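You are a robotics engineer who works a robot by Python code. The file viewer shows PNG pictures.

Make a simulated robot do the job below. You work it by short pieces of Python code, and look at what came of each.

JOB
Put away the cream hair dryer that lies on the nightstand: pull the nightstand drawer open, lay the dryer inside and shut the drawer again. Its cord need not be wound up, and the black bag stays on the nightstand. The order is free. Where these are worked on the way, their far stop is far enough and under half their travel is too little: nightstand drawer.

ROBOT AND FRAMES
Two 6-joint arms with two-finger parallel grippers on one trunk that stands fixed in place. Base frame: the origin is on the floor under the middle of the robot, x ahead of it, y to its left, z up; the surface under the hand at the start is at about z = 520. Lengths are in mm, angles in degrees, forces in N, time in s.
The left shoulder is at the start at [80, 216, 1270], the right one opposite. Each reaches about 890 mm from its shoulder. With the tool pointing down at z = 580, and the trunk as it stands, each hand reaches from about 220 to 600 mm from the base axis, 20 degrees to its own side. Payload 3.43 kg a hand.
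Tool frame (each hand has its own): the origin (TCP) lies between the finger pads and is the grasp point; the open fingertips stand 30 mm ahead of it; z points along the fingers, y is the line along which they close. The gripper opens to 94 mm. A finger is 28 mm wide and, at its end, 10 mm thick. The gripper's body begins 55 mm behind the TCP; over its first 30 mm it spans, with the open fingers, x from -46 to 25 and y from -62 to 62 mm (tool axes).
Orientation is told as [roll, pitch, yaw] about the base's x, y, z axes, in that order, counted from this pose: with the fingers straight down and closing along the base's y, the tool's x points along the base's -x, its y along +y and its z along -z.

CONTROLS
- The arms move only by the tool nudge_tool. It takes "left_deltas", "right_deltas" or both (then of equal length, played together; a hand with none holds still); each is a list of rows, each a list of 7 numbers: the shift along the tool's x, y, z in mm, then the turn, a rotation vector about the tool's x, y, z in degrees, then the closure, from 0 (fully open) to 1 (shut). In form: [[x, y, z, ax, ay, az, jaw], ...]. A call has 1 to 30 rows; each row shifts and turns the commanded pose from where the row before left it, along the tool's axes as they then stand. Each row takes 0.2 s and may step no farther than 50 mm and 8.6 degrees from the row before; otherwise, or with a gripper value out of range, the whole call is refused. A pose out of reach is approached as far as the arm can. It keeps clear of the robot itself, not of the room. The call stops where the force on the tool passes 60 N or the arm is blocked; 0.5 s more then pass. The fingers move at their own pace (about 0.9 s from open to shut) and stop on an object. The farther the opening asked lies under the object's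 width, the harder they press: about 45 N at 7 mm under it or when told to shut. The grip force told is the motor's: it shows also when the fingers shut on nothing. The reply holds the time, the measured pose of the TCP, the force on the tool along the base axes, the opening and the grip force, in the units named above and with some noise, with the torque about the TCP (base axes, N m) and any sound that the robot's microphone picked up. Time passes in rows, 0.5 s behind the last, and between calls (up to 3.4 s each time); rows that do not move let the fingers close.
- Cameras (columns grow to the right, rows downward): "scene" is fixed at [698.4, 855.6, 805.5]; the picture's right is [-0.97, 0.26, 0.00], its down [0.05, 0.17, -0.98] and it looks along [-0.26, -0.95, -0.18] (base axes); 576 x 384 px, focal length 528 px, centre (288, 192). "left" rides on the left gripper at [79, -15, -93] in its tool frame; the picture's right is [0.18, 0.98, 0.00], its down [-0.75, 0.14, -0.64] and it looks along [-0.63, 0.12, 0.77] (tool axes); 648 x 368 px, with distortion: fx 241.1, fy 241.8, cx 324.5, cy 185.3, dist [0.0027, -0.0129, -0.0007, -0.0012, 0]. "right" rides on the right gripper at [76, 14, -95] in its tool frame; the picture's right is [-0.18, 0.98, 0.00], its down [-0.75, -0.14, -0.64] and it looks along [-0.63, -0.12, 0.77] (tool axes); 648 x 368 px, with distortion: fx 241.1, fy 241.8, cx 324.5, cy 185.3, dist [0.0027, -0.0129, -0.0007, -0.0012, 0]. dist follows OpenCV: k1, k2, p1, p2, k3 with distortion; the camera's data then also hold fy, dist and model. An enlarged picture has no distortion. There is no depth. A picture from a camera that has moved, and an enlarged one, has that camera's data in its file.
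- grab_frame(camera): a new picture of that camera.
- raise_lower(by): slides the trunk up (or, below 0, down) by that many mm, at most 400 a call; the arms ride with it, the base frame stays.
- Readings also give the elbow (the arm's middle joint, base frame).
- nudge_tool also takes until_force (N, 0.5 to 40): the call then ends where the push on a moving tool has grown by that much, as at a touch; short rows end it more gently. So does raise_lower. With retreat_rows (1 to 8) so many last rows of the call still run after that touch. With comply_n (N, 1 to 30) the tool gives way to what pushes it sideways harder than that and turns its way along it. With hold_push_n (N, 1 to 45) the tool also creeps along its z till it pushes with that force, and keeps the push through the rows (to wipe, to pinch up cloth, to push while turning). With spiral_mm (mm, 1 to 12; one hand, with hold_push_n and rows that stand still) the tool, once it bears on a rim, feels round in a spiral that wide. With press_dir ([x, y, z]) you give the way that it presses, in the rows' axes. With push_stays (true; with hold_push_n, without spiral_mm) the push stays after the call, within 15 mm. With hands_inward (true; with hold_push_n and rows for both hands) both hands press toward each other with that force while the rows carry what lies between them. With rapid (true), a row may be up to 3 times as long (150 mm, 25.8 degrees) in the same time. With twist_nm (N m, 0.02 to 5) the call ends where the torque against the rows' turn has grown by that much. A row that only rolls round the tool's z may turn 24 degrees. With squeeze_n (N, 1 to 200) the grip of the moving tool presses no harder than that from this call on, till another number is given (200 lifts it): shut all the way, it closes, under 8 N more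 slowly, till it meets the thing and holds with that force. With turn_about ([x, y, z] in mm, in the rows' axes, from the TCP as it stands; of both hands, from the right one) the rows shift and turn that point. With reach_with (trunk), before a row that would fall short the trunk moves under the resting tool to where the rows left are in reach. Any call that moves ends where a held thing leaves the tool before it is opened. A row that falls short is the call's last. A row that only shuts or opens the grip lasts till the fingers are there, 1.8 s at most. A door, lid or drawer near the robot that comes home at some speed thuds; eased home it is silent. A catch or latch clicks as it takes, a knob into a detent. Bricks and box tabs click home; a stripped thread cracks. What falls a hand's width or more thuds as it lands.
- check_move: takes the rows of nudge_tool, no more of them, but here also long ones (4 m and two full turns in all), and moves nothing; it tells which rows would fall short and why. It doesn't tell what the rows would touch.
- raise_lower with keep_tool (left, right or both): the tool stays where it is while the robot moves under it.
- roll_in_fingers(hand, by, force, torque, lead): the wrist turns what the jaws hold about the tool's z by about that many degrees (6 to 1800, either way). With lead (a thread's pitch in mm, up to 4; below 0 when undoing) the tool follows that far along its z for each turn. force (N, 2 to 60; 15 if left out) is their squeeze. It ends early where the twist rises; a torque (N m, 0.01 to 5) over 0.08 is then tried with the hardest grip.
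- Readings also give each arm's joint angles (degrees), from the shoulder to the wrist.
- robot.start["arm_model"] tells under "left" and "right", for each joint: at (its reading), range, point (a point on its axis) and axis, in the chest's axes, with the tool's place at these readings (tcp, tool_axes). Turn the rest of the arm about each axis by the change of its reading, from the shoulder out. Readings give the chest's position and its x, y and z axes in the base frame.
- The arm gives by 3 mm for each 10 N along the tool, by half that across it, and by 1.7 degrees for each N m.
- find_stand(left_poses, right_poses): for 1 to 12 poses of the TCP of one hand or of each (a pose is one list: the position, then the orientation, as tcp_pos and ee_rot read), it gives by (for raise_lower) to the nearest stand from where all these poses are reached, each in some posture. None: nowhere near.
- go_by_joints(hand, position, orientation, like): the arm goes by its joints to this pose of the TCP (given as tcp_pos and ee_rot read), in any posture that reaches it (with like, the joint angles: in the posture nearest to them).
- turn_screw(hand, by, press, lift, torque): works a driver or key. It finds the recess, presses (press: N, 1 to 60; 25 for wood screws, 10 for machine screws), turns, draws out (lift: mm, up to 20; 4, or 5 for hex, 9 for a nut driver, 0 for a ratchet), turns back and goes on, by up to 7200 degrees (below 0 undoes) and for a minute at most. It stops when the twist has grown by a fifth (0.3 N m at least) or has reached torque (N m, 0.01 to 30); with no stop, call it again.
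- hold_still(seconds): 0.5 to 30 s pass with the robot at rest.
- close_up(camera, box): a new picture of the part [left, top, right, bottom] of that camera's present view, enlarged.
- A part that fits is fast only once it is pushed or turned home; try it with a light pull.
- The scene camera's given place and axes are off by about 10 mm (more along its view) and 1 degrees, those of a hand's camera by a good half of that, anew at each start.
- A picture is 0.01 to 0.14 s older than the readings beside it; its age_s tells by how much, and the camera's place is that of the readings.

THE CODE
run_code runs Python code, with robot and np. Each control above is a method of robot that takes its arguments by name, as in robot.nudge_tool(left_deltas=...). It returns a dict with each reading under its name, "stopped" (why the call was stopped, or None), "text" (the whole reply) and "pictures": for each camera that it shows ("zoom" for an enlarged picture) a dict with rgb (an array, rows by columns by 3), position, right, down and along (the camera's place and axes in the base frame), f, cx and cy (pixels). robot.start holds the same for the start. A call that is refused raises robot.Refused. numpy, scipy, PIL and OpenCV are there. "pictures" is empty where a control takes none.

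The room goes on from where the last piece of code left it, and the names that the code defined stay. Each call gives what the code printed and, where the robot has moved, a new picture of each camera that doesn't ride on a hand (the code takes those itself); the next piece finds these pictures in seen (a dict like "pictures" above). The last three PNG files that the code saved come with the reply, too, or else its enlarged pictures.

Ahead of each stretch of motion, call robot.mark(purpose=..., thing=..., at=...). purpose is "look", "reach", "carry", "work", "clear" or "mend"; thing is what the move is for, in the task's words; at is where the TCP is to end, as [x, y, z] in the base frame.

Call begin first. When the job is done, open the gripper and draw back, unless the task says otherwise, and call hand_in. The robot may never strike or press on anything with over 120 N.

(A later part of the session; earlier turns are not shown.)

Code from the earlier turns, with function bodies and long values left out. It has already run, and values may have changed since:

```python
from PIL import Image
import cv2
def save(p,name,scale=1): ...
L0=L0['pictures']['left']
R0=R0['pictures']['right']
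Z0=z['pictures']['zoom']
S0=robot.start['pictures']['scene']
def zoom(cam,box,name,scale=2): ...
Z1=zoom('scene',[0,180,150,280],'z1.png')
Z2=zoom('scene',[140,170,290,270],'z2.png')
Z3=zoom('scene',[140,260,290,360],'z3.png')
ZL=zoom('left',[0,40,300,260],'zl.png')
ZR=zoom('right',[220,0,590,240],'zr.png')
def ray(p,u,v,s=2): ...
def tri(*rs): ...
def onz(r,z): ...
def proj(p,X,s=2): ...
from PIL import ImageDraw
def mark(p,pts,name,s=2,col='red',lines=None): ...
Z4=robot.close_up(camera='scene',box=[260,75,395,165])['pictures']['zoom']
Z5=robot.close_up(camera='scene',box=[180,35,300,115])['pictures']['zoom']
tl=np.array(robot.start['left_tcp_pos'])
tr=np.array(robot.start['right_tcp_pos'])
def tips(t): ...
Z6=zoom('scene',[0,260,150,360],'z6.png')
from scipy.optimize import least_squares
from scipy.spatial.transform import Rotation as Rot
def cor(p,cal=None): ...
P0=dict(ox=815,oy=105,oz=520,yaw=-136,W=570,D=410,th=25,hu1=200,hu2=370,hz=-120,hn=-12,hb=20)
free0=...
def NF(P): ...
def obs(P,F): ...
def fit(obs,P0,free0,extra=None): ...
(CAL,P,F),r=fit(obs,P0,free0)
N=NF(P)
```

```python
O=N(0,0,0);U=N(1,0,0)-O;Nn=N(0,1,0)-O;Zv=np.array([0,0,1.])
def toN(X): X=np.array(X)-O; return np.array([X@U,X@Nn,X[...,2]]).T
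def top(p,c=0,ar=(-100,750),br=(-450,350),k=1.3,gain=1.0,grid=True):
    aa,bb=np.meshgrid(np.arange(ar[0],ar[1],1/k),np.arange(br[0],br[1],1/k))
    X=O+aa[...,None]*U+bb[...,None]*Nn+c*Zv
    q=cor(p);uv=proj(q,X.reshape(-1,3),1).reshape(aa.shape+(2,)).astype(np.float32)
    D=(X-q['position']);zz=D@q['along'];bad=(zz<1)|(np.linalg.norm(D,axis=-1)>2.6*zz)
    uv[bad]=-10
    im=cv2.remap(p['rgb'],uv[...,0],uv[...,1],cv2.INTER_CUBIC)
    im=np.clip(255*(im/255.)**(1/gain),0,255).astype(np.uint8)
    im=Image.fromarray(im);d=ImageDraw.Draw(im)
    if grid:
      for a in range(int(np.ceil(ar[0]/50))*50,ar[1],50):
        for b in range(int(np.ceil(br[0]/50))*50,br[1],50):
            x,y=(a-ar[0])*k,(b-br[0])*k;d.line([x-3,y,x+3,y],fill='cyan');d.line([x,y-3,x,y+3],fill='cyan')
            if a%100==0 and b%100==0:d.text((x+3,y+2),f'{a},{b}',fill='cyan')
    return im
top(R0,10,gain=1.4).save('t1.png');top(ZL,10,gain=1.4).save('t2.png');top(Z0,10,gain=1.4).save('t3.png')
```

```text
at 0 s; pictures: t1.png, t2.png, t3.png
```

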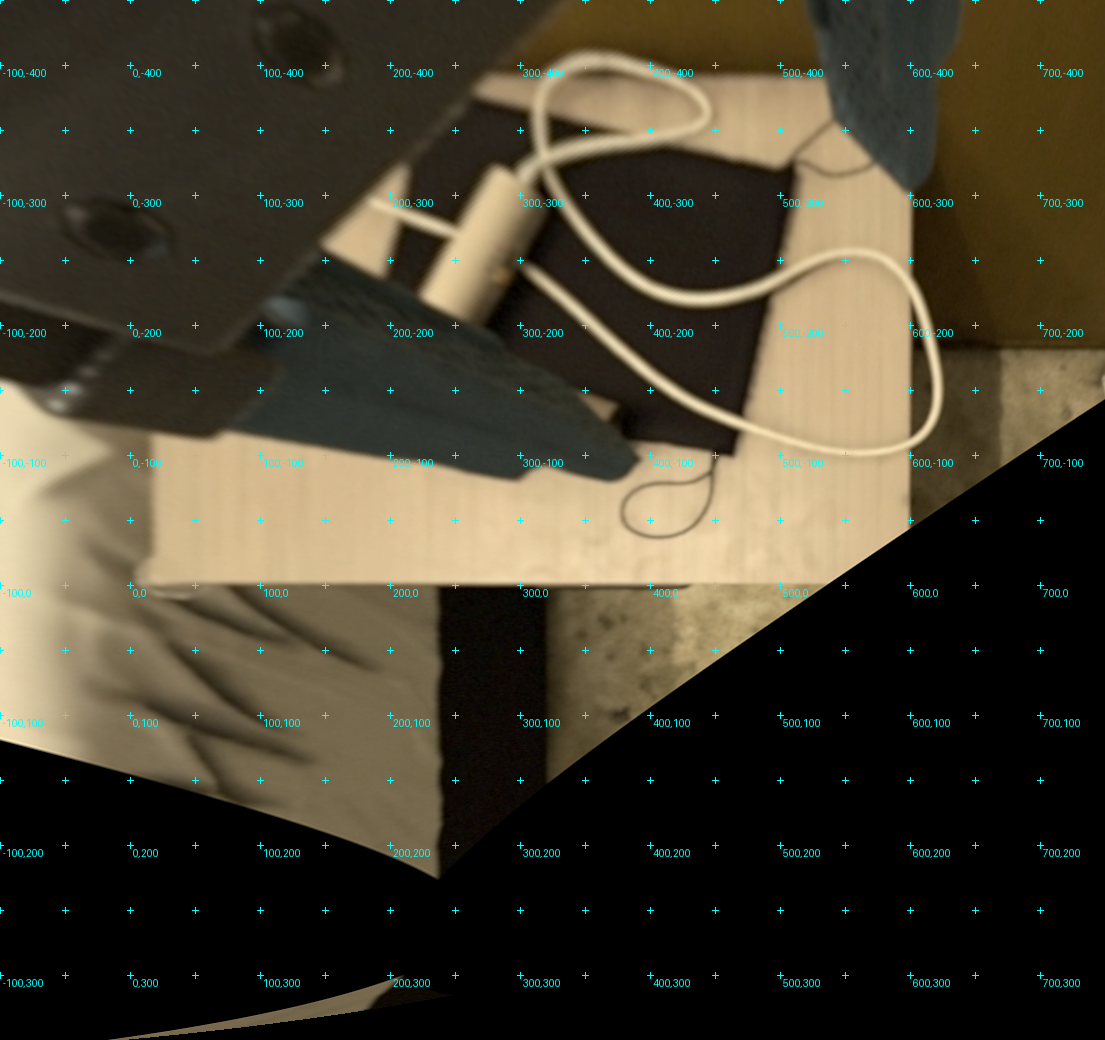

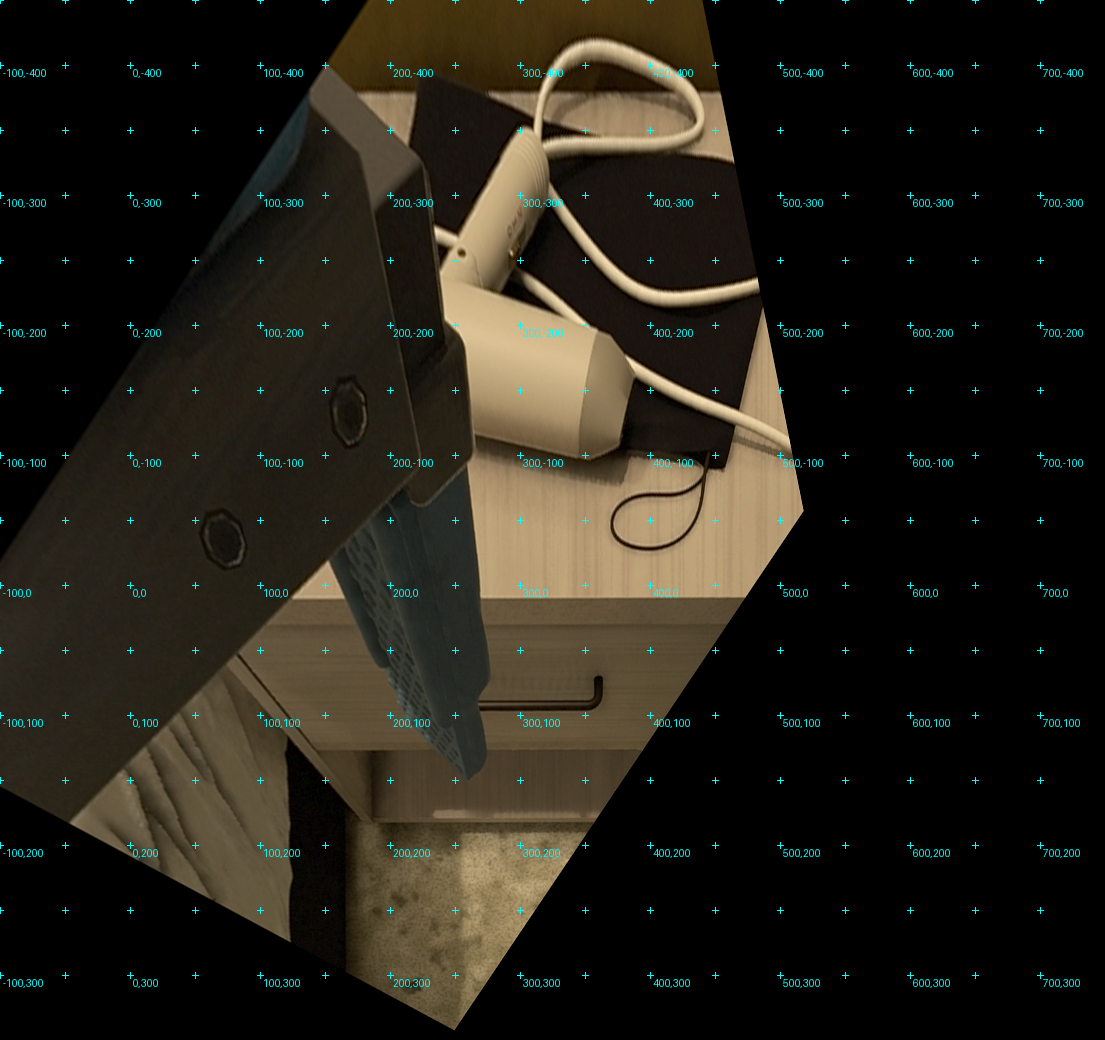

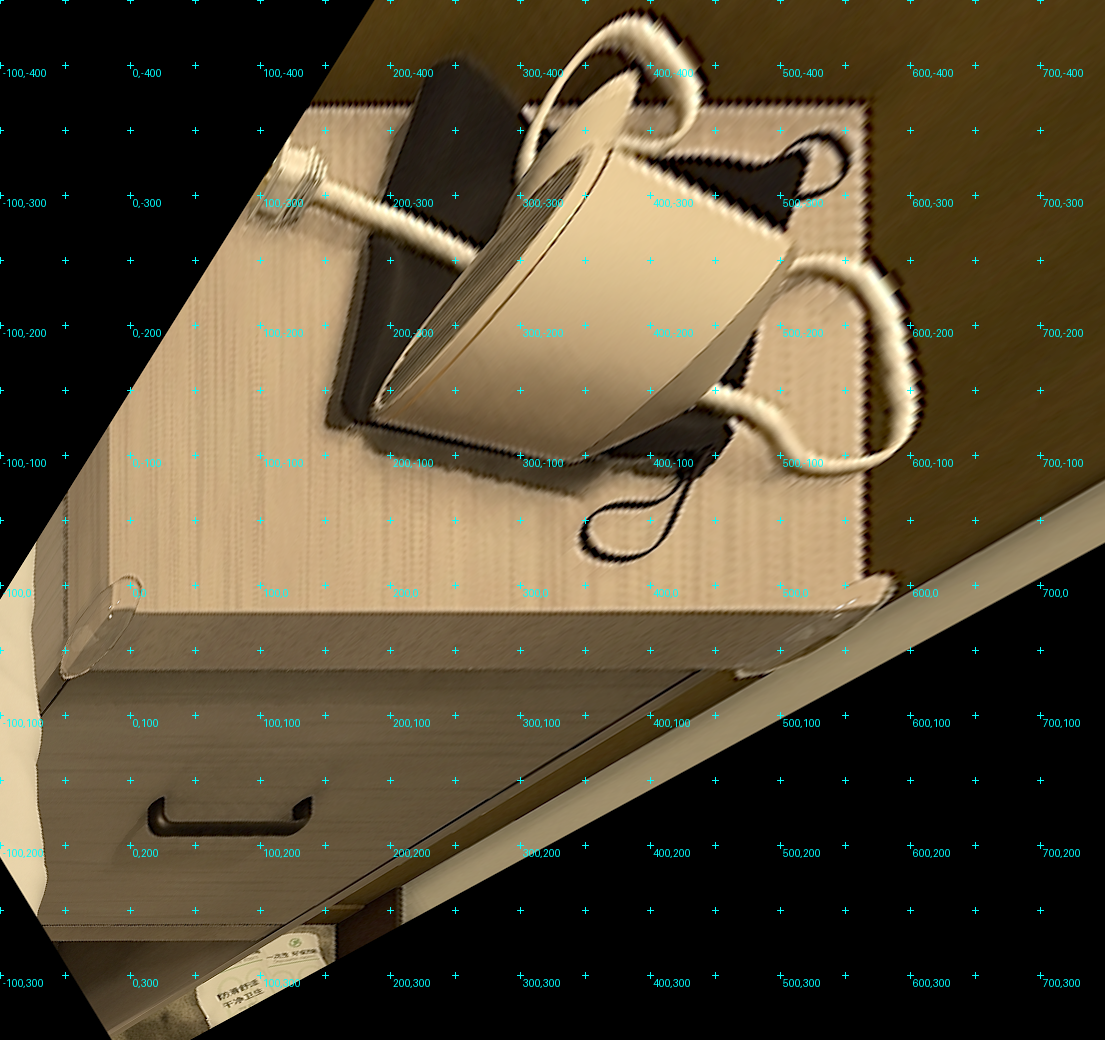

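```python
AM=robot.start['arm_model'];R0T=np.diag([-1.,1,-1])
def rpy2R(e): return Rot.from_euler('xyz',e,degrees=True).as_matrix()@R0T
def R2rpy(R): return Rot.from_matrix(R@R0T).as_euler('xyz',degrees=True)
def FK(h,q,cz=1269.2):
    m=AM[h];T=np.eye(4);pts=[]
    for i in range(7):
        ax=np.array(m['axis'][i]);p=np.array(m['point'][i]);pts.append(T[:3,:3]@p+T[:3,3]+[0,0,cz])
        if np.linalg.norm(ax)<.5: continue
        Ri=Rot.from_rotvec(ax/np.linalg.norm(ax)*np.radians(q[i]-m['at'][i])).as_matrix()
        Ti=np.eye(4);Ti[:3,:3]=Ri;Ti[:3,3]=p-Ri@p;T=T@Ti
    return T[:3,:3]@m['tcp']+T[:3,3]+[0,0,cz],T[:3,:3]@np.array(m['tool_axes']).T,np.array(pts)
def IK(h,p,R,q0,cz):
    idx=[0,1,3,4,5,6];rg=np.array(AM[h]['range'])[idx]
    def f(x):
        q=np.zeros(7);q[idx]=x;pp,RR,_=FK(h,q,cz);return np.r_[pp-p,200*Rot.from_matrix(RR@R.T).as_rotvec()]
    s=least_squares(f,np.clip(np.array(q0)[idx],rg[:,0]+.01,rg[:,1]-.01),bounds=(rg[:,0],rg[:,1]));q=np.zeros(7);q[idx]=s.x
    return q,np.linalg.norm(s.fun)
def Rzx(z,x):
    z=np.array(z,float);z/=np.linalg.norm(z);x=np.array(x,float);x=x-z*(x@z);x/=np.linalg.norm(x);return np.array([x,np.cross(z,x),z]).T
def W(a,b,z): return O+a*U+b*Nn+(z-O[2])*Zv
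H=N(P['W']/2,P['hb'],P['hz'])
for cz in (1000,940,880):
  for t in (20,30):
    zt=-Nn*np.cos(np.radians(t))-Zv*np.sin(np.radians(t));R=Rzx(zt,U);q=robot.start['left_joint angles']
    for s in (0,150,250,300,340):
        q,e=IK('left',H-zt*17+s*Nn,R,q,cz);print(cz,t,s,q,round(e,1),FK('left',q,cz)[2][3])
S=cor(S0)
for y in (-100,-50,0,50): 
    o,d=ray(S,397,338,1);print('rod foot',o+d*(y-o[1])/d[1])
print(toN([0,0,0]),toN([80,216,0]),toN([80,-216,0]))
Z7=zoom('scene',[300,200,576,384],'z7.png')
```

```text
1000 20 0 [-25.3  16.9   0.   45.8 108.1 -19.4 -26. ] 0.0 [206.8 155.5 664.2]
1000 20 150 [-14.5  -7.9   0.   76.4  87.4 -28.4  -8.4] 0.0 [ 67.4 218.9 636.1]
1000 20 250 [  1.  -19.6   0.   86.   85.6 -42.6 -13.5] 0.0 [ -6.7 214.2 646.3]
1000 20 300 [ 14.  -23.9   0.   88.7  82.6 -54.3 -17.2] 0.0 [-29.5 188.4 653.8]
1000 20 340 [ 27.9 -26.1   0.   90.   78.3 -66.5 -20.7] 0.0 [-31.7 156.6 658.4]
1000 30 0 [-26.1  15.8   0.   54.7  54.9 -20.   27.1] 0.0 [200.3 156.7 661.6]
1000 30 150 [-16.2  -8.2   0.   83.6  54.9 -30.6  23.9] 0.0 [ 65.7 219.8 636.2]
1000 30 250 [ -2.4 -20.4   0.   93.6  63.3 -41.    9. ] 0.0 [-12.  219.5 647.7]
1000 30 300 [  9.2 -25.3   0.   96.7  66.  -50.2   0.1] 0.0 [-39.8 196.2 656.6]
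1000 30 340 [ 21.9 -28.1   0.   98.2  66.  -60.6  -7.2] 0.0 [-48.2 164.3 663. ]
940 20 0 [-25.3  10.7   0.   66.6  66.1 -20.2  18.3] 0.0 [173.7 171.2 591.1]
940 20 150 [-14.5 -11.7   0.   91.5  67.8 -30.9  14.1] 0.0 [ 44.  224.9 577.8]
940 20 250 [  1.  -23.6   0.  100.5  74.7 -44.4   1.6] 0.0 [-31.4 213.8 593.3]
940 20 300 [ 14.  -28.1   0.  103.2  75.7 -56.2  -5. ] 0.0 [-54.3 182.2 603.1]
940 20 340 [ 27.9 -30.5   0.  104.4  74.3 -68.8 -10.1] 0.0 [-54.6 144.4 609.2]
940 30 0 [-26.1  11.7   0.   71.9  34.7 -29.5  49.2] 0.0 [178.3 167.5 592.8]
940 30 150 [-16.2 -10.8   0.   97.2  42.7 -37.9  38.6] 0.0 [ 49.7 224.4 577.3]
940 30 250 [ -2.4 -23.4   0.  107.   54.  -46.4  21.8] 0.0 [-30.  220.2 592.9]
940 30 300 [  9.2 -28.5   0.  110.   59.1 -54.9  11.4] 0.0 [-58.9 193.1 604.1]
940 30 340 [ 21.9 -31.6   0.  111.6  61.4 -65.    2.8] 0.0 [-66.9 156.8 612. ]
880 20 0 [-25.3   8.2   0.   80.9  43.8 -27.2  42.6] 0.0 [159.9 177.7 526.9]
880 20 150 [-14.5 -13.6   0.  104.1  53.6 -36.2  31. ] 0.0 [ 32.5 227.9 519.2]
880 20 250 [  1.  -26.    0.  113.1  65.4 -47.9  14.9] 0.0 [-45.8 213.6 538.2]
880 20 300 [ 14.  -30.9   0.  115.8  69.7 -59.2   6.3] 0.0 [-69.7 178.4 550. ]
880 20 340 [ 27.9 -33.5   0.  117.1  71.  -71.8  -0.2] 0.0 [-69.4 136.6 557.4]
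880 30 0 [-26.1  10.3   0.   84.5  26.3 -39.3  59.4] 0.0 [170.9 171.  530.4]
880 30 150 [-16.2 -11.6   0.  108.7  35.2 -46.3  48.7] 0.0 [ 44.8 225.8 517.7]
880 30 250 [ -2.4 -24.7   0.  118.7  47.2 -53.   32.3] 0.0 [-38.  220.6 535.5]
880 30 300 [  9.2 -30.2   0.  121.9  53.8 -60.5  21.4] 0.0 [-68.7 191.5 548.4]
880 30 340 [ 21.9 -33.5   0.  123.5  57.9 -70.1  12.1] 0.0 [-77.3 152.6 557.6]
rod foot [ 186.1 -100.   306.7]
rod foot [212.7 -50.  333.1]
rod foot [239.4   0.  359.6]
rod foot [266.  50. 386.]
[ 644.5  501.7 -519.5] [ 435.1  597.7 -519.5] [ 740.8  292.5 -519.5]
at 0 s; pictures: z7.png
```

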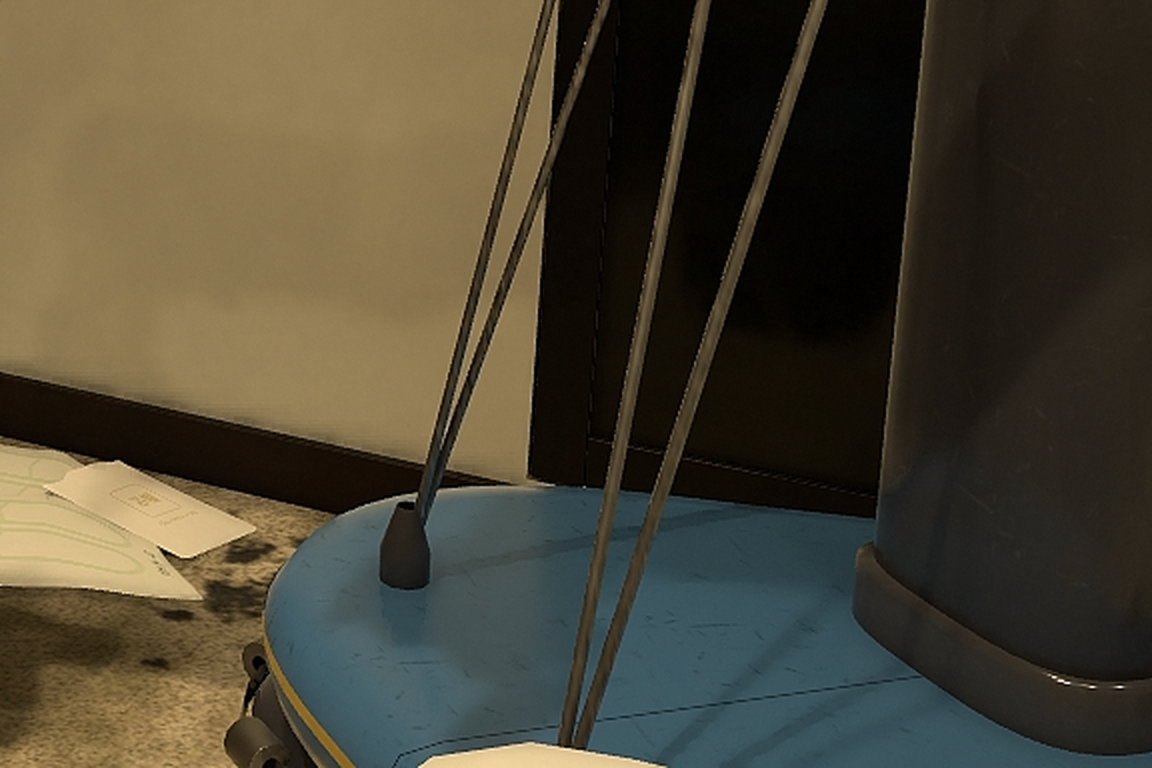

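```python
def fitcyl(rays,x0):
    # x: b at a=270, z at a=270, heading, slope, radius
    def ax(x): return W(270,x[0],x[1]),np.cos(np.radians(x[3]))*(U*np.cos(np.radians(x[2]))+Nn*np.sin(np.radians(x[2])))+Zv*np.sin(np.radians(x[3]))
    def f(x):
        c,dd=ax(x);r=[]
        for o,d in rays:
            n=np.cross(d,dd);n/=np.linalg.norm(n);r.append(abs((o-c)@n)-x[4])
        return r
    s=least_squares(f,x0);return s.x,s.fun,ax(s.x)
brays=[ray(cor(Z1),840,290),ray(cor(Z1),1150,258),ray(cor(Z1),880,540),ray(cor(Z1),1150,481),ray(cor(Z2),230,319),ray(cor(Z2),275,510),
      ray(cor(ZL),443,385),ray(cor(ZL),575,500),ray(cor(ZL),335,455),ray(cor(ZL),450,552)]
bx,r,(BC,BD)=fitcyl(brays,[-140,560,12,0,33]);print(bx,r)
print('grille',toN(tri(ray(cor(Z1),781,428),(BC,BD))[0]),'nozzle',toN(tri(ray(cor(ZL),328,366),(BC,BD))[0]))
print('hend',toN(F['hend']))
for cz in (1000,950,900):
  for name,p in (('grasp',BC),('lift',BC+[0,0,150]),('lift2',W(300,100,800)),('place',W(250,150,380))):
    for tilt in (0,20):
        zt=-Zv*np.cos(np.radians(tilt))-BD*np.sin(np.radians(tilt))
        q,e=IK('right',p,Rzx(zt,BD),robot.start['right_joint angles'],cz);print(cz,name,tilt,q,round(e,1),FK('right',q,cz)[2][3])
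```

```text
[-132.5  552.1   11.3   -2.3   28.1] [ 2.6  0.1  2.8  0.7 -1.3 -2.2 -1.  -0.3 -2.3  1. ]
grille [ 195.3 -147.3   35.6] nozzle [ 378.2 -110.6   27.9]
hend [ 316.1 -295.2   30.6]
1000 grasp 0 [ -2.9  57.1   0.   25.6   0.  -82.7 -30.9] 0.0 [ 403.6 -198.9  834.3]
1000 grasp 20 [  0.7  38.6   0.   58.8  11.5 -80.7 -34.7] 0.0 [ 334.8 -218.6  740.2]
1000 lift 0 [  -2.9   56.8    0.    53.3    0.  -110.1  -30.9] 0.0 [ 402.9 -199.   832.9]
1000 lift 20 [   0.7   44.6    0.    75.2   11.6 -102.7  -30.2] 0.0 [ 360.7 -218.9  768.4]
1000 lift2 0 [ -21.4   27.5    0.   115.1    0.  -115.   -12.4] 117.3 [ 266.3 -142.5  696. ]
1000 lift2 20 [ -18.7   25.3    0.   123.7    7.4 -115.    -9.5] 59.1 [ 258.3 -155.   688.6]
1000 place 0 [-28.8  30.4   0.   43.9   0.  -74.3  -5. ] 0.0 [ 268.5 -111.8  706.5]
1000 place 20 [-28.   15.6   0.   64.9   2.3 -60.4  -6.6] 0.0 [ 197.5 -152.9  661.3]
950 grasp 0 [ -2.9  54.    0.   40.8   0.  -94.8 -30.9] 0.0 [ 394.3 -199.4  767.3]
950 grasp 20 [  0.7  39.5   0.   66.2  11.3 -88.8 -33. ] 0.0 [ 338.8 -218.7  694.1]
950 lift 0 [  -2.9   60.6    0.    54.5    0.  -115.   -30.9] 3.4 [ 413.2 -198.4  804.6]
950 lift 20 [   0.7   48.5    0.    77.5   11.9 -108.7  -28.9] 0.0 [ 375.7 -219.1  737.9]
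950 lift2 0 [ -21.4   30.7    0.   117.6    0.  -115.   -12.4] 140.3 [ 281.7 -136.5  657.5]
950 lift2 20 [ -18.2   28.7    0.   125.8    9.  -115.    -8.5] 81.7 [ 276.2 -150.9  650.3]
950 place 0 [-28.8  26.9   0.   59.2   0.  -86.1  -5. ] 0.0 [ 252.3 -120.7  643.8]
950 place 20 [-28.   13.8   0.   76.5   2.1 -70.3  -6.2] 0.0 [ 188.1 -158.   607.2]
900 grasp 0 [  -2.9   54.6    0.    48.6    0.  -103.2  -30.9] 0.0 [ 396.2 -199.3  720.6]
900 grasp 20 [  0.7  41.6   0.   71.6  11.4 -96.1 -31.6] 0.0 [ 347.9 -218.8  653.7]
900 lift 0 [  -2.9   69.     0.    45.2    0.  -115.   -30.9] 20.1 [ 430.9 -197.5  805.3]
900 lift 20 [   0.7   53.1    0.    78.3   12.4 -114.   -27.7] 0.0 [ 391.7 -219.3  712.3]
900 lift2 0 [ -21.4   34.9    0.   118.7    0.  -115.   -12.4] 162.1 [ 300.9 -128.9  624.1]
900 lift2 20 [ -17.3   33.1    0.   126.7   11.7 -115.    -7. ] 103.1 [ 298.1 -147.6  616.7]
900 place 0 [-28.8  25.9   0.   69.8   0.  -95.7  -5. ] 0.0 [ 247.5 -123.3  590.4]
900 place 20 [-28.   13.6   0.   85.9   2.  -79.3  -5.8] 0.0 [ 186.7 -158.7  556.7]
at 0 s; pictures: none, as the robot has not moved
```

```python
from scipy.spatial.transform import Slerp
from scipy.interpolate import PchipInterpolator
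ST=dict(robot.start);JAW={'left':0.,'right':0.}
def pose(h): return np.array(ST[h+'_tcp_pos'],float),rpy2R(ST[h+'_ee_rot'])
def gap2j(g): return float(np.clip(1-g/94,0,1))
def plan(h,wps,n=None,step=35,ang=6.5,ease=True,start=None):
    p0,R_=start or pose(h);ps=[p0];Rs=[R_];js=[JAW[h]]
    for p,R,j in wps: ps.append(ps[-1] if p is None else np.array(p,float));Rs.append(Rs[-1] if R is None else R);js.append(js[-1] if j is None else j)
    c=[0]
    for i in range(1,len(ps)): c.append(c[-1]+max(np.linalg.norm(ps[i]-ps[i-1])/step,np.degrees(Rot.from_matrix(Rs[i]@Rs[i-1].T).magnitude())/ang,.05))
    n=n or int(np.ceil(c[-1]))+(1 if ease else 0)
    w=np.ones(n)
    if ease and n>2: w[0]=w[-1]=.5
    t=np.clip(np.cumsum(w)/w.sum()*c[-1],0,c[-1])
    pp=PchipInterpolator(c,np.array(ps))(t);RR=Slerp(c,Rot.from_matrix(Rs))(t).as_matrix();jj=np.interp(t,c,js)
    rows=[];p,R=p0,R_
    for a,B,j in zip(pp,RR,jj):
        rows.append([float(x) for x in np.r_[R.T@(a-p),np.degrees(Rot.from_matrix(R.T@B).as_rotvec()),j]]);p,R=a,B
    return rows
def show(r,hs=('left','right')):
    ST.update({k:v for k,v in r.items() if k!='pictures'})
    print('t',r['clock'],'stopped',r['stopped'],'chest',r['chest position'][2],{k:r[k] for k in r if k not in robot.start})
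    for h in hs: print(' ',h,r[h+'_tcp_pos'],'N',toN(r[h+'_tcp_pos'])[:2],r[h+'_ee_rot'],'F',r[h+'_contact_force'],'T',r[h+'_ft_torque'],'gap',r[h+'_finger_gap'],r[h+'_grip_force'],r[h+'_joint angles'])
    return r
def run(left=None,right=None,**k):
    a={}
    if left: a['left_deltas']=left
    if right: a['right_deltas']=right
    r=robot.nudge_tool(**a,**k)
    if left: JAW['left']=left[-1][6]
    if right: JAW['right']=right[-1][6]
    return show(r,[h for h,x in (('left',left),('right',right)) if x])
def grab(c,name=None,s=2,gain=1.3):
    p=robot.grab_frame(camera=c)['pictures'][c];p['cam']=c
    if name: save(dict(rgb=(255*(p['rgb']/255.)**(1/gain)).astype(np.uint8)),name,s)
    return p
def zoom(c,box,name=None,s=2,gain=1.3):
    p=robot.close_up(camera=c,box=box)['pictures']['zoom'];p['cam']=c
    if name: save(dict(rgb=(255*(p['rgb']/255.)**(1/gain)).astype(np.uint8)),name,s)
    return p
t=np.radians(25);ZH=-Nn*np.cos(t)-Zv*np.sin(t);RH=Rzx(ZH,U)
BDh=BD*[1,1,0];BDh/=np.linalg.norm(BDh)
t=np.radians(15);ZG=-Zv*np.cos(t)-BDh*np.sin(t);RG=Rzx(ZG,BDh)
G=BC+BD*30;DZ=310
preR=G-ZG*135;preL=H-ZH*100
lr=plan('left',[(preL+[0,0,DZ],RH,gap2j(40))]);rr=plan('right',[(preR,RG,0)],n=len(lr))
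print(len(lr),preR,preL)
print(robot.check_move(left_deltas=lr,right_deltas=rr)['text'])
for cz in (1269,1269-DZ): print(IK('right',preR,RG,ST['right_joint angles'],cz))
print(IK('left',preL,RH,ST['left_joint angles'],1269-DZ),IK('left',H-ZH*17,RH,ST['left_joint angles'],1269-DZ))
```

```text
13 [ 659.4 -219.2  681.3] [529.9 -41.2 451.7]
every row is in reach
(array([  3.5,  35. ,   0. ,  40.8,  10.1, -64.1, -40.8]), np.float64(1.825444323441719e-12))
(array([   3.6,   40.5,    0. ,   87.8,   10.2, -115. ,  -31.9]), np.float64(4.992198220081043))
(array([-21.5,  -1.4,   0. ,  87.7,  44.5, -31. ,  39.6]), np.float64(7.471415711128156e-13)) (array([-25.7,  12.1,   0. ,  64.5,  54.5, -21.6,  29.1]), np.float64(2.3800715417696567e-13))
at 0 s; pictures: scene
```

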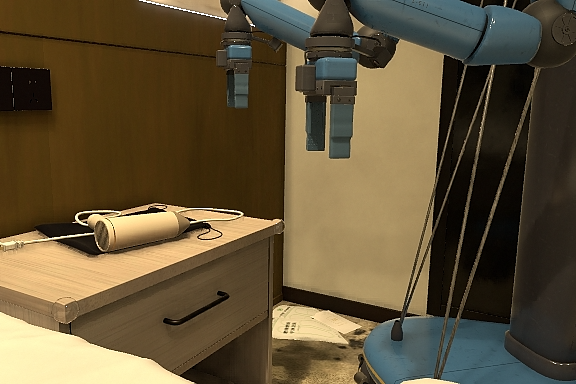

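```python
t=np.radians(20);ZG=-Zv*np.cos(t)-BDh*np.sin(t);RG=Rzx(ZG,BDh);DZ=300
preR=G-ZG*120
print(IK('right',preR,RG,ST['right_joint angles'],1269-DZ))
lr=plan('left',[(preL+[0,0,DZ],RH,gap2j(40))]);rr=plan('right',[(preR,RG,0)],n=len(lr))
robot.mark(purpose='reach',thing='nightstand drawer handle (left hand), hair dryer (right hand)',at=[float(x) for x in preL])
run(lr,rr)
show(robot.raise_lower(by=-DZ,keep_tool='right'))
L1=grab('left','l1.png');R1=grab('right','r1.png')
```

```text
(array([   5.1,   35.7,    0. ,   90.9,   13.2, -110.3,  -32.5]), np.float64(1.0364567906607262e-12))
t 3.6 stopped None chest 1269.2 {"left joints allow a turn about the tool's z of": [210.0, -130.0], "right joints allow a turn about the tool's z of": [210.0, -120.0]}
  left [529.3, -40.1, 751.4] N [298.9  98.8] [-65.0, 0.2, 45.0] F [0.7, -0.2, 0.2] T [-0.01, -0.01, 0.01] gap 39.0 0.0 [-21.3, -1.2, 0.0, 85.6, 47.2, -29.8, 36.6]
  right [653.6, -222.6, 664.7] N [ 340.2 -118.1] [0.3, -20.0, 33.5] F [-0.2, -0.8, 0.2] T [-0.04, 0.02, -0.01] gap 94.3 0.1 [5.1, 32.1, 0.0, 41.5, 14.6, -58.7, -44.6]
t 8.5 stopped None chest 970.1 {}
  left [530.4, -38.6, 451.5] N [297.1  99.1] [-65.0, 0.2, 45.0] F [0.3, 0.2, -0.3] T [0.01, 0.04, -0.02] gap 39.0 0.0 [-21.3, -1.2, 0.0, 85.5, 47.2, -29.8, 36.5]
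  right [654.4, -222.5, 666.6] N [ 339.6 -118.6] [0.3, -20.0, 33.5] F [0.5, 0.5, 0.5] T [0.02, 0.0, 0.01] gap 94.3 0.0 [5.1, 35.7, 0.0, 91.1, 13.3, -110.5, -32.2]
at 9 s; pictures: scene, l1.png, r1.png
```

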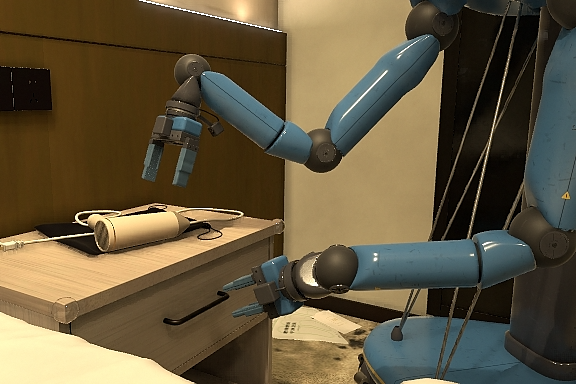

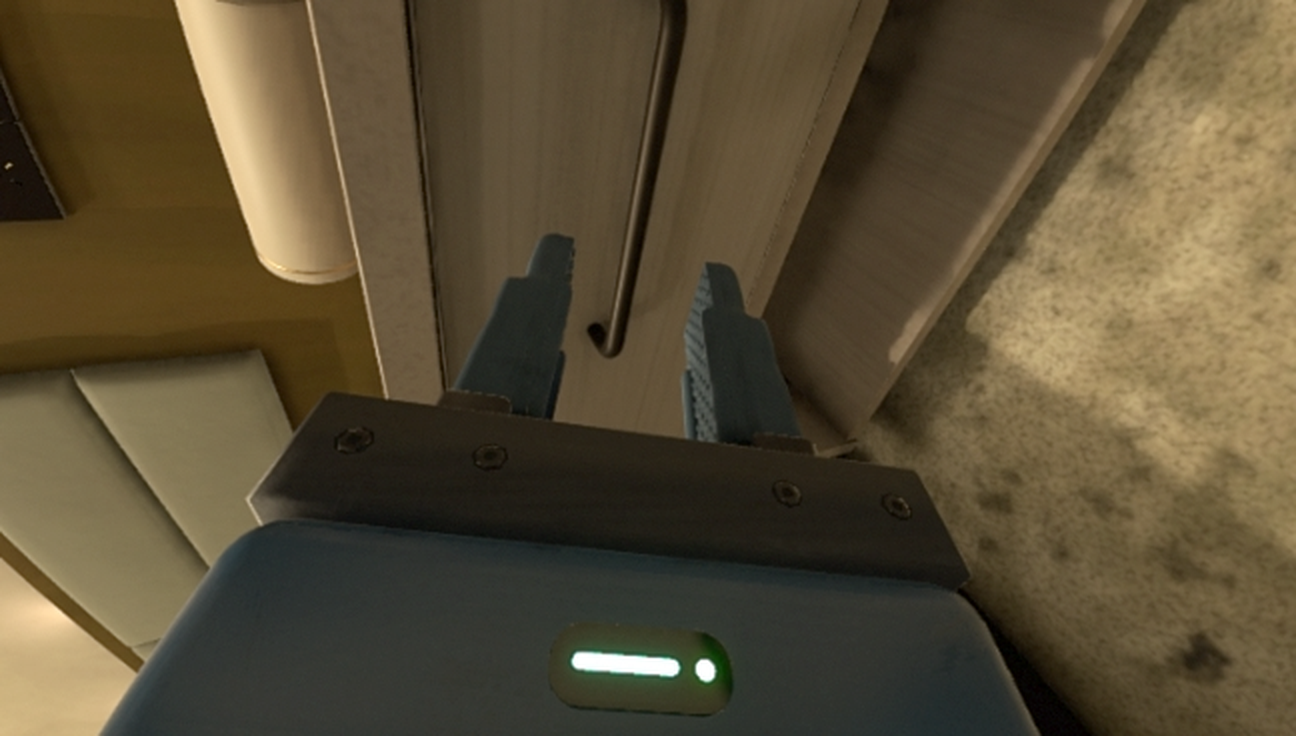

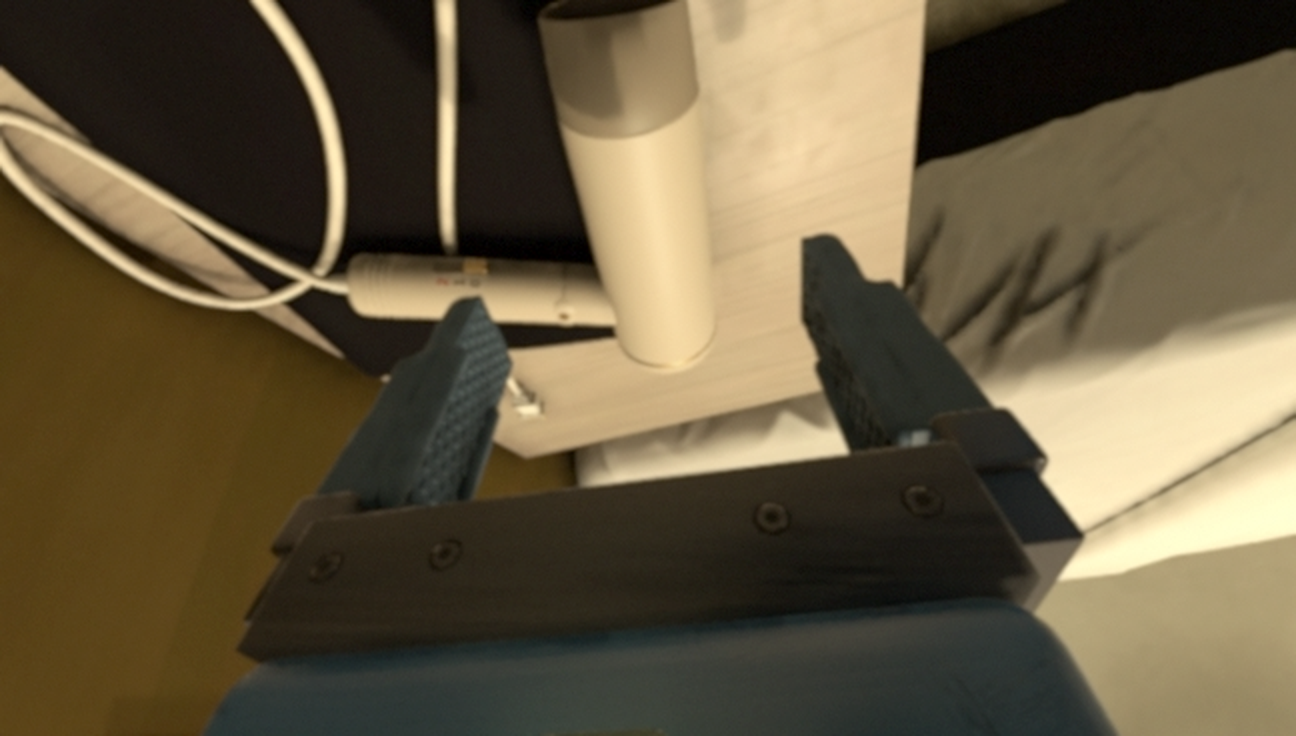

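```python
def tipsH(h,out=0):
    p,R=pose(h);g=ST[h+'_finger_gap']/2+out
    return [p+R@[sx*12,sy*g,30] for sx in(-1,1) for sy in (-1,1)]
PL1=pose('left');PR1=pose('right')
Z8=zoom('scene',[150,255,285,345])
def model_lines(s=0):
    return [[N(a,0,0) for a in np.linspace(0,400,20)],[N(a,0,-P['th']) for a in np.linspace(0,400,20)],
      [N(P['hu1'],P['hn']+s,P['hz'])]+[N(a,P['hb']+s,P['hz']) for a in np.linspace(P['hu1'],P['hu2'],8)]+[N(P['hu2'],P['hn']+s,P['hz'])]]
mark(cor(Z8),tipsH('left'),'a.png',lines=model_lines())
mark(cor(L1),tipsH('left'),'b.png',lines=model_lines())
mark(cor(R1),tipsH('right')+[N(0,-400,0),G],'c.png',lines=model_lines()[:1]+[[BC+BD*s for s in (-80,0,110)]])
```

```text
at 9 s; pictures: a.png, b.png, c.png
```

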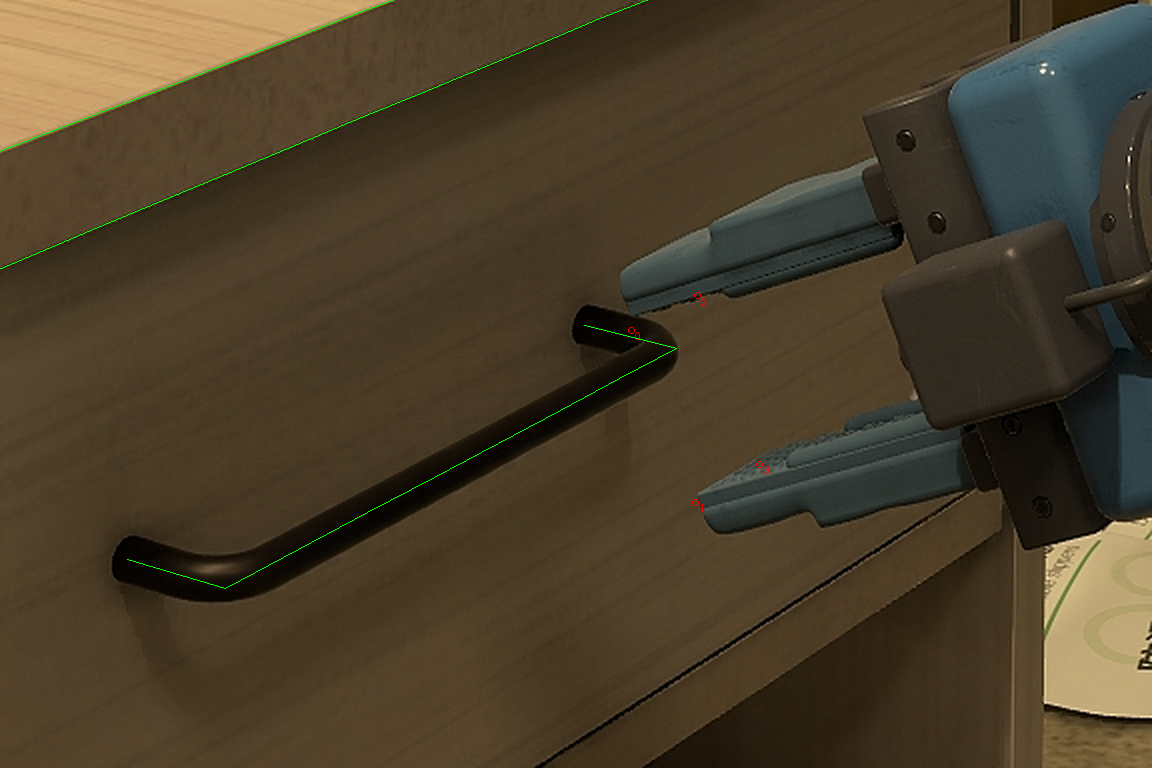

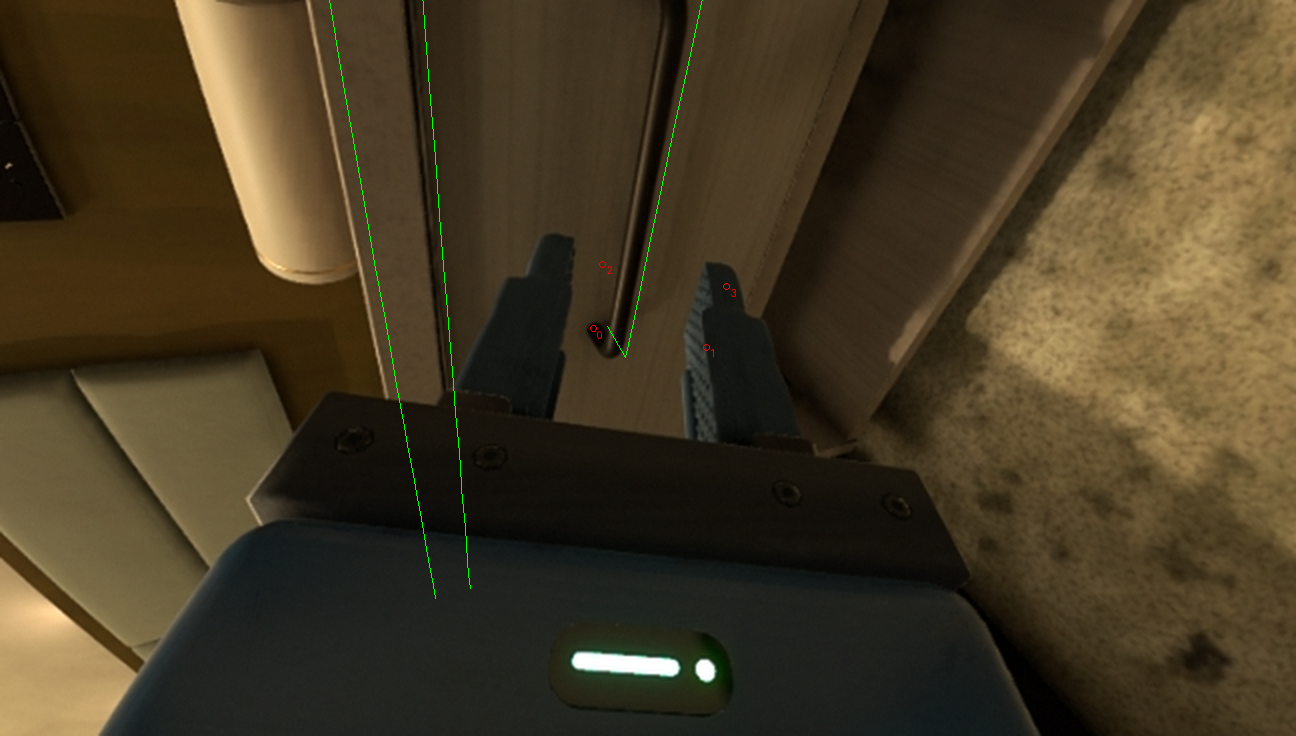

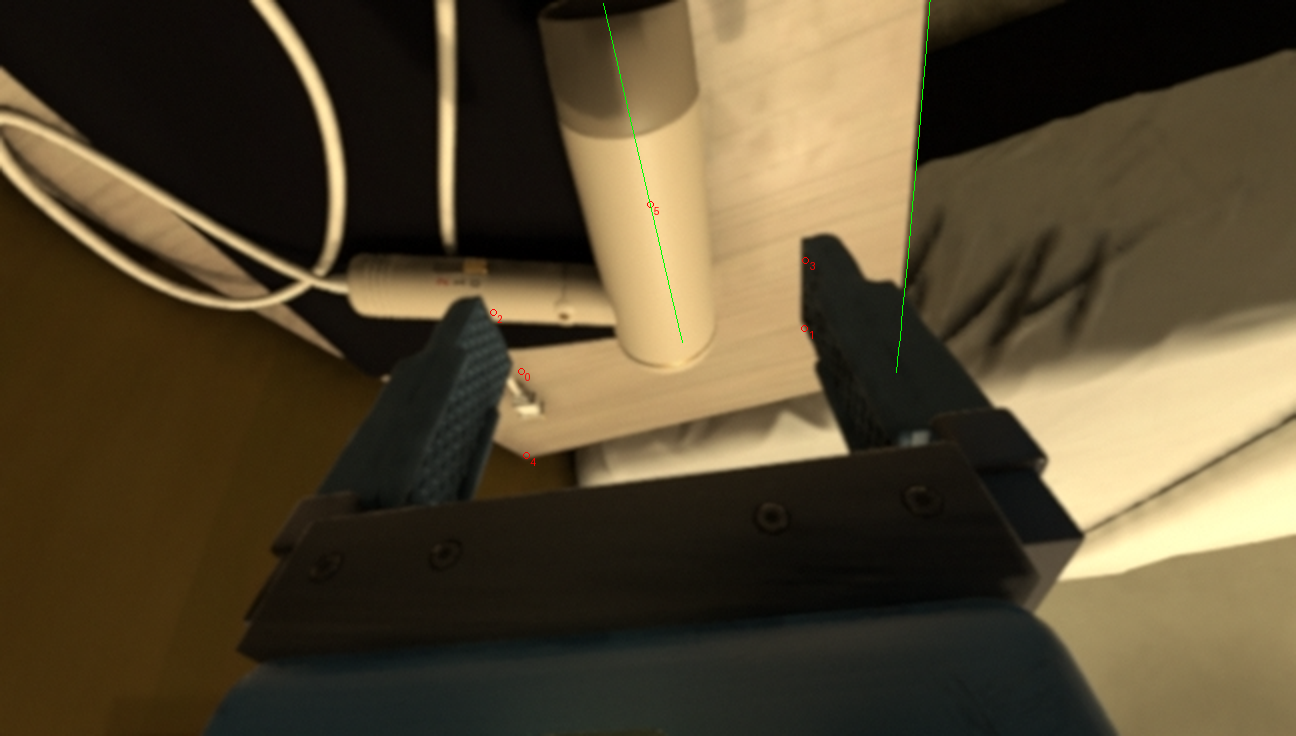

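```python
PL0=(tl,rpy2R(robot.start['left_ee_rot']))
def obs2(P,F):
    pts,lns=obs(P,F);N=NF(P);W_,D,th=P['W'],P['D'],P['th']
    def T(ps,g,sx,sy): return ps[0]+ps[1]@[sx*P['fw'],sy*(g/2+P['dl']),30]
    pts+=[(L1,573,238,T(PL1,39,1,-1),3),(L1,706,263,T(PL1,39,1,1),3),(L1,686,325,T(PL1,39,-1,1),4),
          (L0,481,222,T(PL0,94,1,-1),3),(L0,790,278,T(PL0,94,1,1),3),(L0,761,343,T(PL0,94,-1,1),4),
          (R1,480,298,T(PR1,94.3,1,-1),3),(R1,513,362,T(PR1,94.3,-1,-1),4),(R1,802,240,T(PR1,94.3,1,1),3),(R1,802,316,T(PR1,94.3,-1,1),4),
          (Z8,630,314,T(PL1,39,-1,-1),6),(Z8,697,494,T(PL1,39,-1,1),6),
          (L1,596,331,N(P['hu1'],P['hn'],P['hz']),2),(R1,525,459,N(0,-D,0),2)]
    fe=(N(0,0,0),N(W_,0,0));le=(N(0,0,0),N(0,-D,0));be=(N(0,-D,0),N(W_,-D,0));fb=(N(0,0,-th),N(W_,0,-th));hb=(N(P['hu1'],P['hb'],P['hz']),N(P['hu2'],P['hb'],P['hz']))
    lns+=[(L1,307,0,fe,2),(L1,385,395,fe,2),(L1,407,0,fb,3),(L1,443,385,fb,3),(L1,668,60,hb,2),(L1,621,310,hb,2),
          (R1,926,0,fe,2),(R1,904,280,fe,2),(R1,815,393,le,2),(R1,0,66,be,50),(R1,340,356,be,2)]
    return pts,lns
(CAL,P,F),r=fit(obs2,dict(P,fw=12.5,dl=1),F,extra=lambda P,F:[(P['fw']-13)/1,(P['dl']-.5)/1.5])
print(CAL);print({k:round(float(v),1) for k,v in P.items()});print(r)
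N=NF(P);O=N(0,0,0);U=N(1,0,0)-O;Nn=N(0,1,0)-O;H=N(P['W']/2,P['hb'],P['hz']);print('handle',H,PL1[1].T@(H-PL1[0]))
brays=[ray(cor(Z1),840,290),ray(cor(Z1),1150,258),ray(cor(Z1),880,540),ray(cor(Z1),1150,481),ray(cor(Z2),230,319),ray(cor(Z2),275,510),
      ray(cor(ZL),443,385),ray(cor(ZL),575,500),ray(cor(ZL),335,455),ray(cor(ZL),450,552),
      ray(cor(R1),561,130),ray(cor(R1),597,265),ray(cor(R1),699,110),ray(cor(R1),714,300),ray(cor(L1),176,5),ray(cor(L1),252,245)]
bx,r,(BC,BD)=fitcyl(brays,[-140,560,12,0,33]);print(bx,r)
mark(cor(L1),tipsH('left'),'b.png',lines=model_lines())
```

```text
{'scene': array([ 0.5, -6.1, -9.8,  0. ,  0.3, -0.9]), 'left': array([ 4.9, 11.4, -9.5,  0.3, -0. , -0.4]), 'right': array([ 1.8,  2.1, -3.9,  0.7, -0.2,  0.3])}
{'ox': 813.2, 'oy': 107.5, 'oz': 519.5, 'yaw': -134.9, 'W': 600.8, 'D': 400.6, 'th': 24.3, 'hu1': 219.4, 'hu2': 379.9, 'hz': -109.8, 'hn': -19.1, 'hb': 8.2, 'fw': 12.9, 'dl': 1.0}
[-0.1  1.5 -0.1  0.3 -0.4 -0.2  0.4 -0.3  0.1  0.2 -0.2  0.2 -0.   0.3 -0.1 -0.4 -0.2 -0.3  0.4  0.7  0.1  0.6 -0.  -0.1  0.   0.1  0.6 -0.2 -0.4  0.2  0.3
 -0.4 -0.2  0.4 -0.1 -0.2 -0.1 -0.3  0.8  0.9  1.3  1.1  0.6  0.8  0.5  1.8 -2.1 -1.1 -1.4 -0.7 -0.6 -0.5  0.  -0.1 -0.4  0.2 -0.1  0.4 -0.2  0.4  0.3  0.5
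  0.2  0.4 -0.2 -0.5  0.8 -0.6  0.6 -0.6  0.6  1.   0.2  0.3 -0.1  0.6 -0.1 -0.4  0.3 -0.3  0.  -0.   0.2 -0.9 -0.4  0.3 -0.5  0.4 -0.4  0.5 -0.   0.2  0.6
 -0.2 -0.6 -0.5  0.8  0.3 -0.4 -0.5 -0.1  0.3 -0.7  0.9  0.2  0.1 -0.9 -0.8  0.1  0.5 -1.3  1.2  2.8 -1.6  0.9 -0.  -1.   0.5  0.5 -0.7  1.8 -0.4  0.9 -0.1
  0.3  0.1 -0.8 -0.1  0.3]
handle [595.3 -99.4 409.7] [-3.   0.3 98.2]
[-136.5  551.4   12.9   -2.2   28.5] [ 1.8 -0.1  3.3  0.5 -1.3 -2.9 -1.3  1.  -2.4 -0.2 -1.6  2.3 -1.  -0.4  0.4  2. ]
at 9 s; pictures: b.png
```

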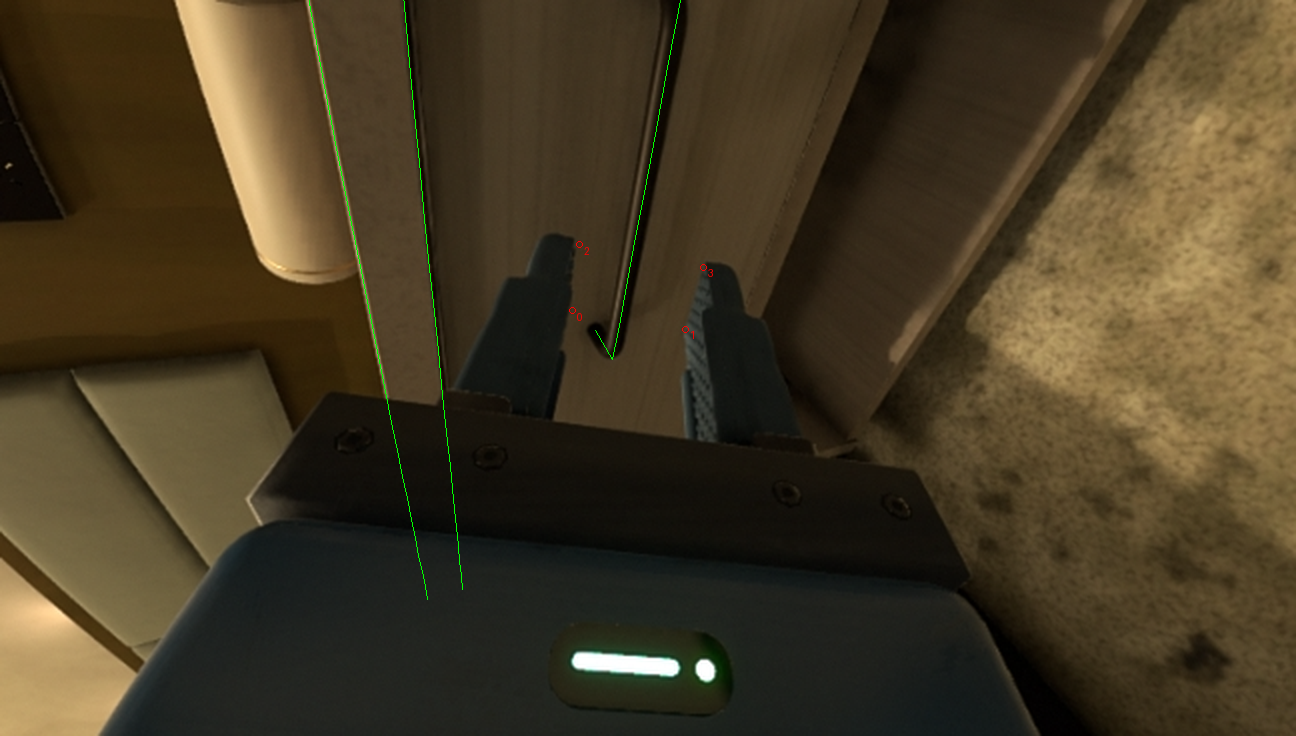

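```python
t=np.radians(25);ZH=-Nn*np.cos(t)-Zv*np.sin(t);RH=Rzx(ZH,U)
GH=H-ZH*16
robot.mark(purpose='reach',thing='nightstand drawer handle',at=[float(x) for x in GH])
rows=plan('left',[(GH-ZH*30,RH,gap2j(26)),(GH,RH,gap2j(26))],step=20)+[[0,0,0,0,0,0,1.]]
r=run(rows)
L2=grab('left','l2.png');Z9=zoom('scene',[150,255,285,345],'a.png')
```

```text
t 11.0 stopped None chest 970.2 {"left joints allow a turn about the tool's z of": [190.0, -150.0]}
  left [583.2, -90.6, 417.3] N [302.7  23. ] [-65.2, 0.0, 45.1] F [-0.6, -0.1, 1.5] T [0.05, -0.07, 0.02] gap 9.6 45.2 [-25.1, 12.6, 0.0, 61.9, 60.0, -20.8, 23.1]
at 11 s; pictures: scene, l2.png, a.png
```

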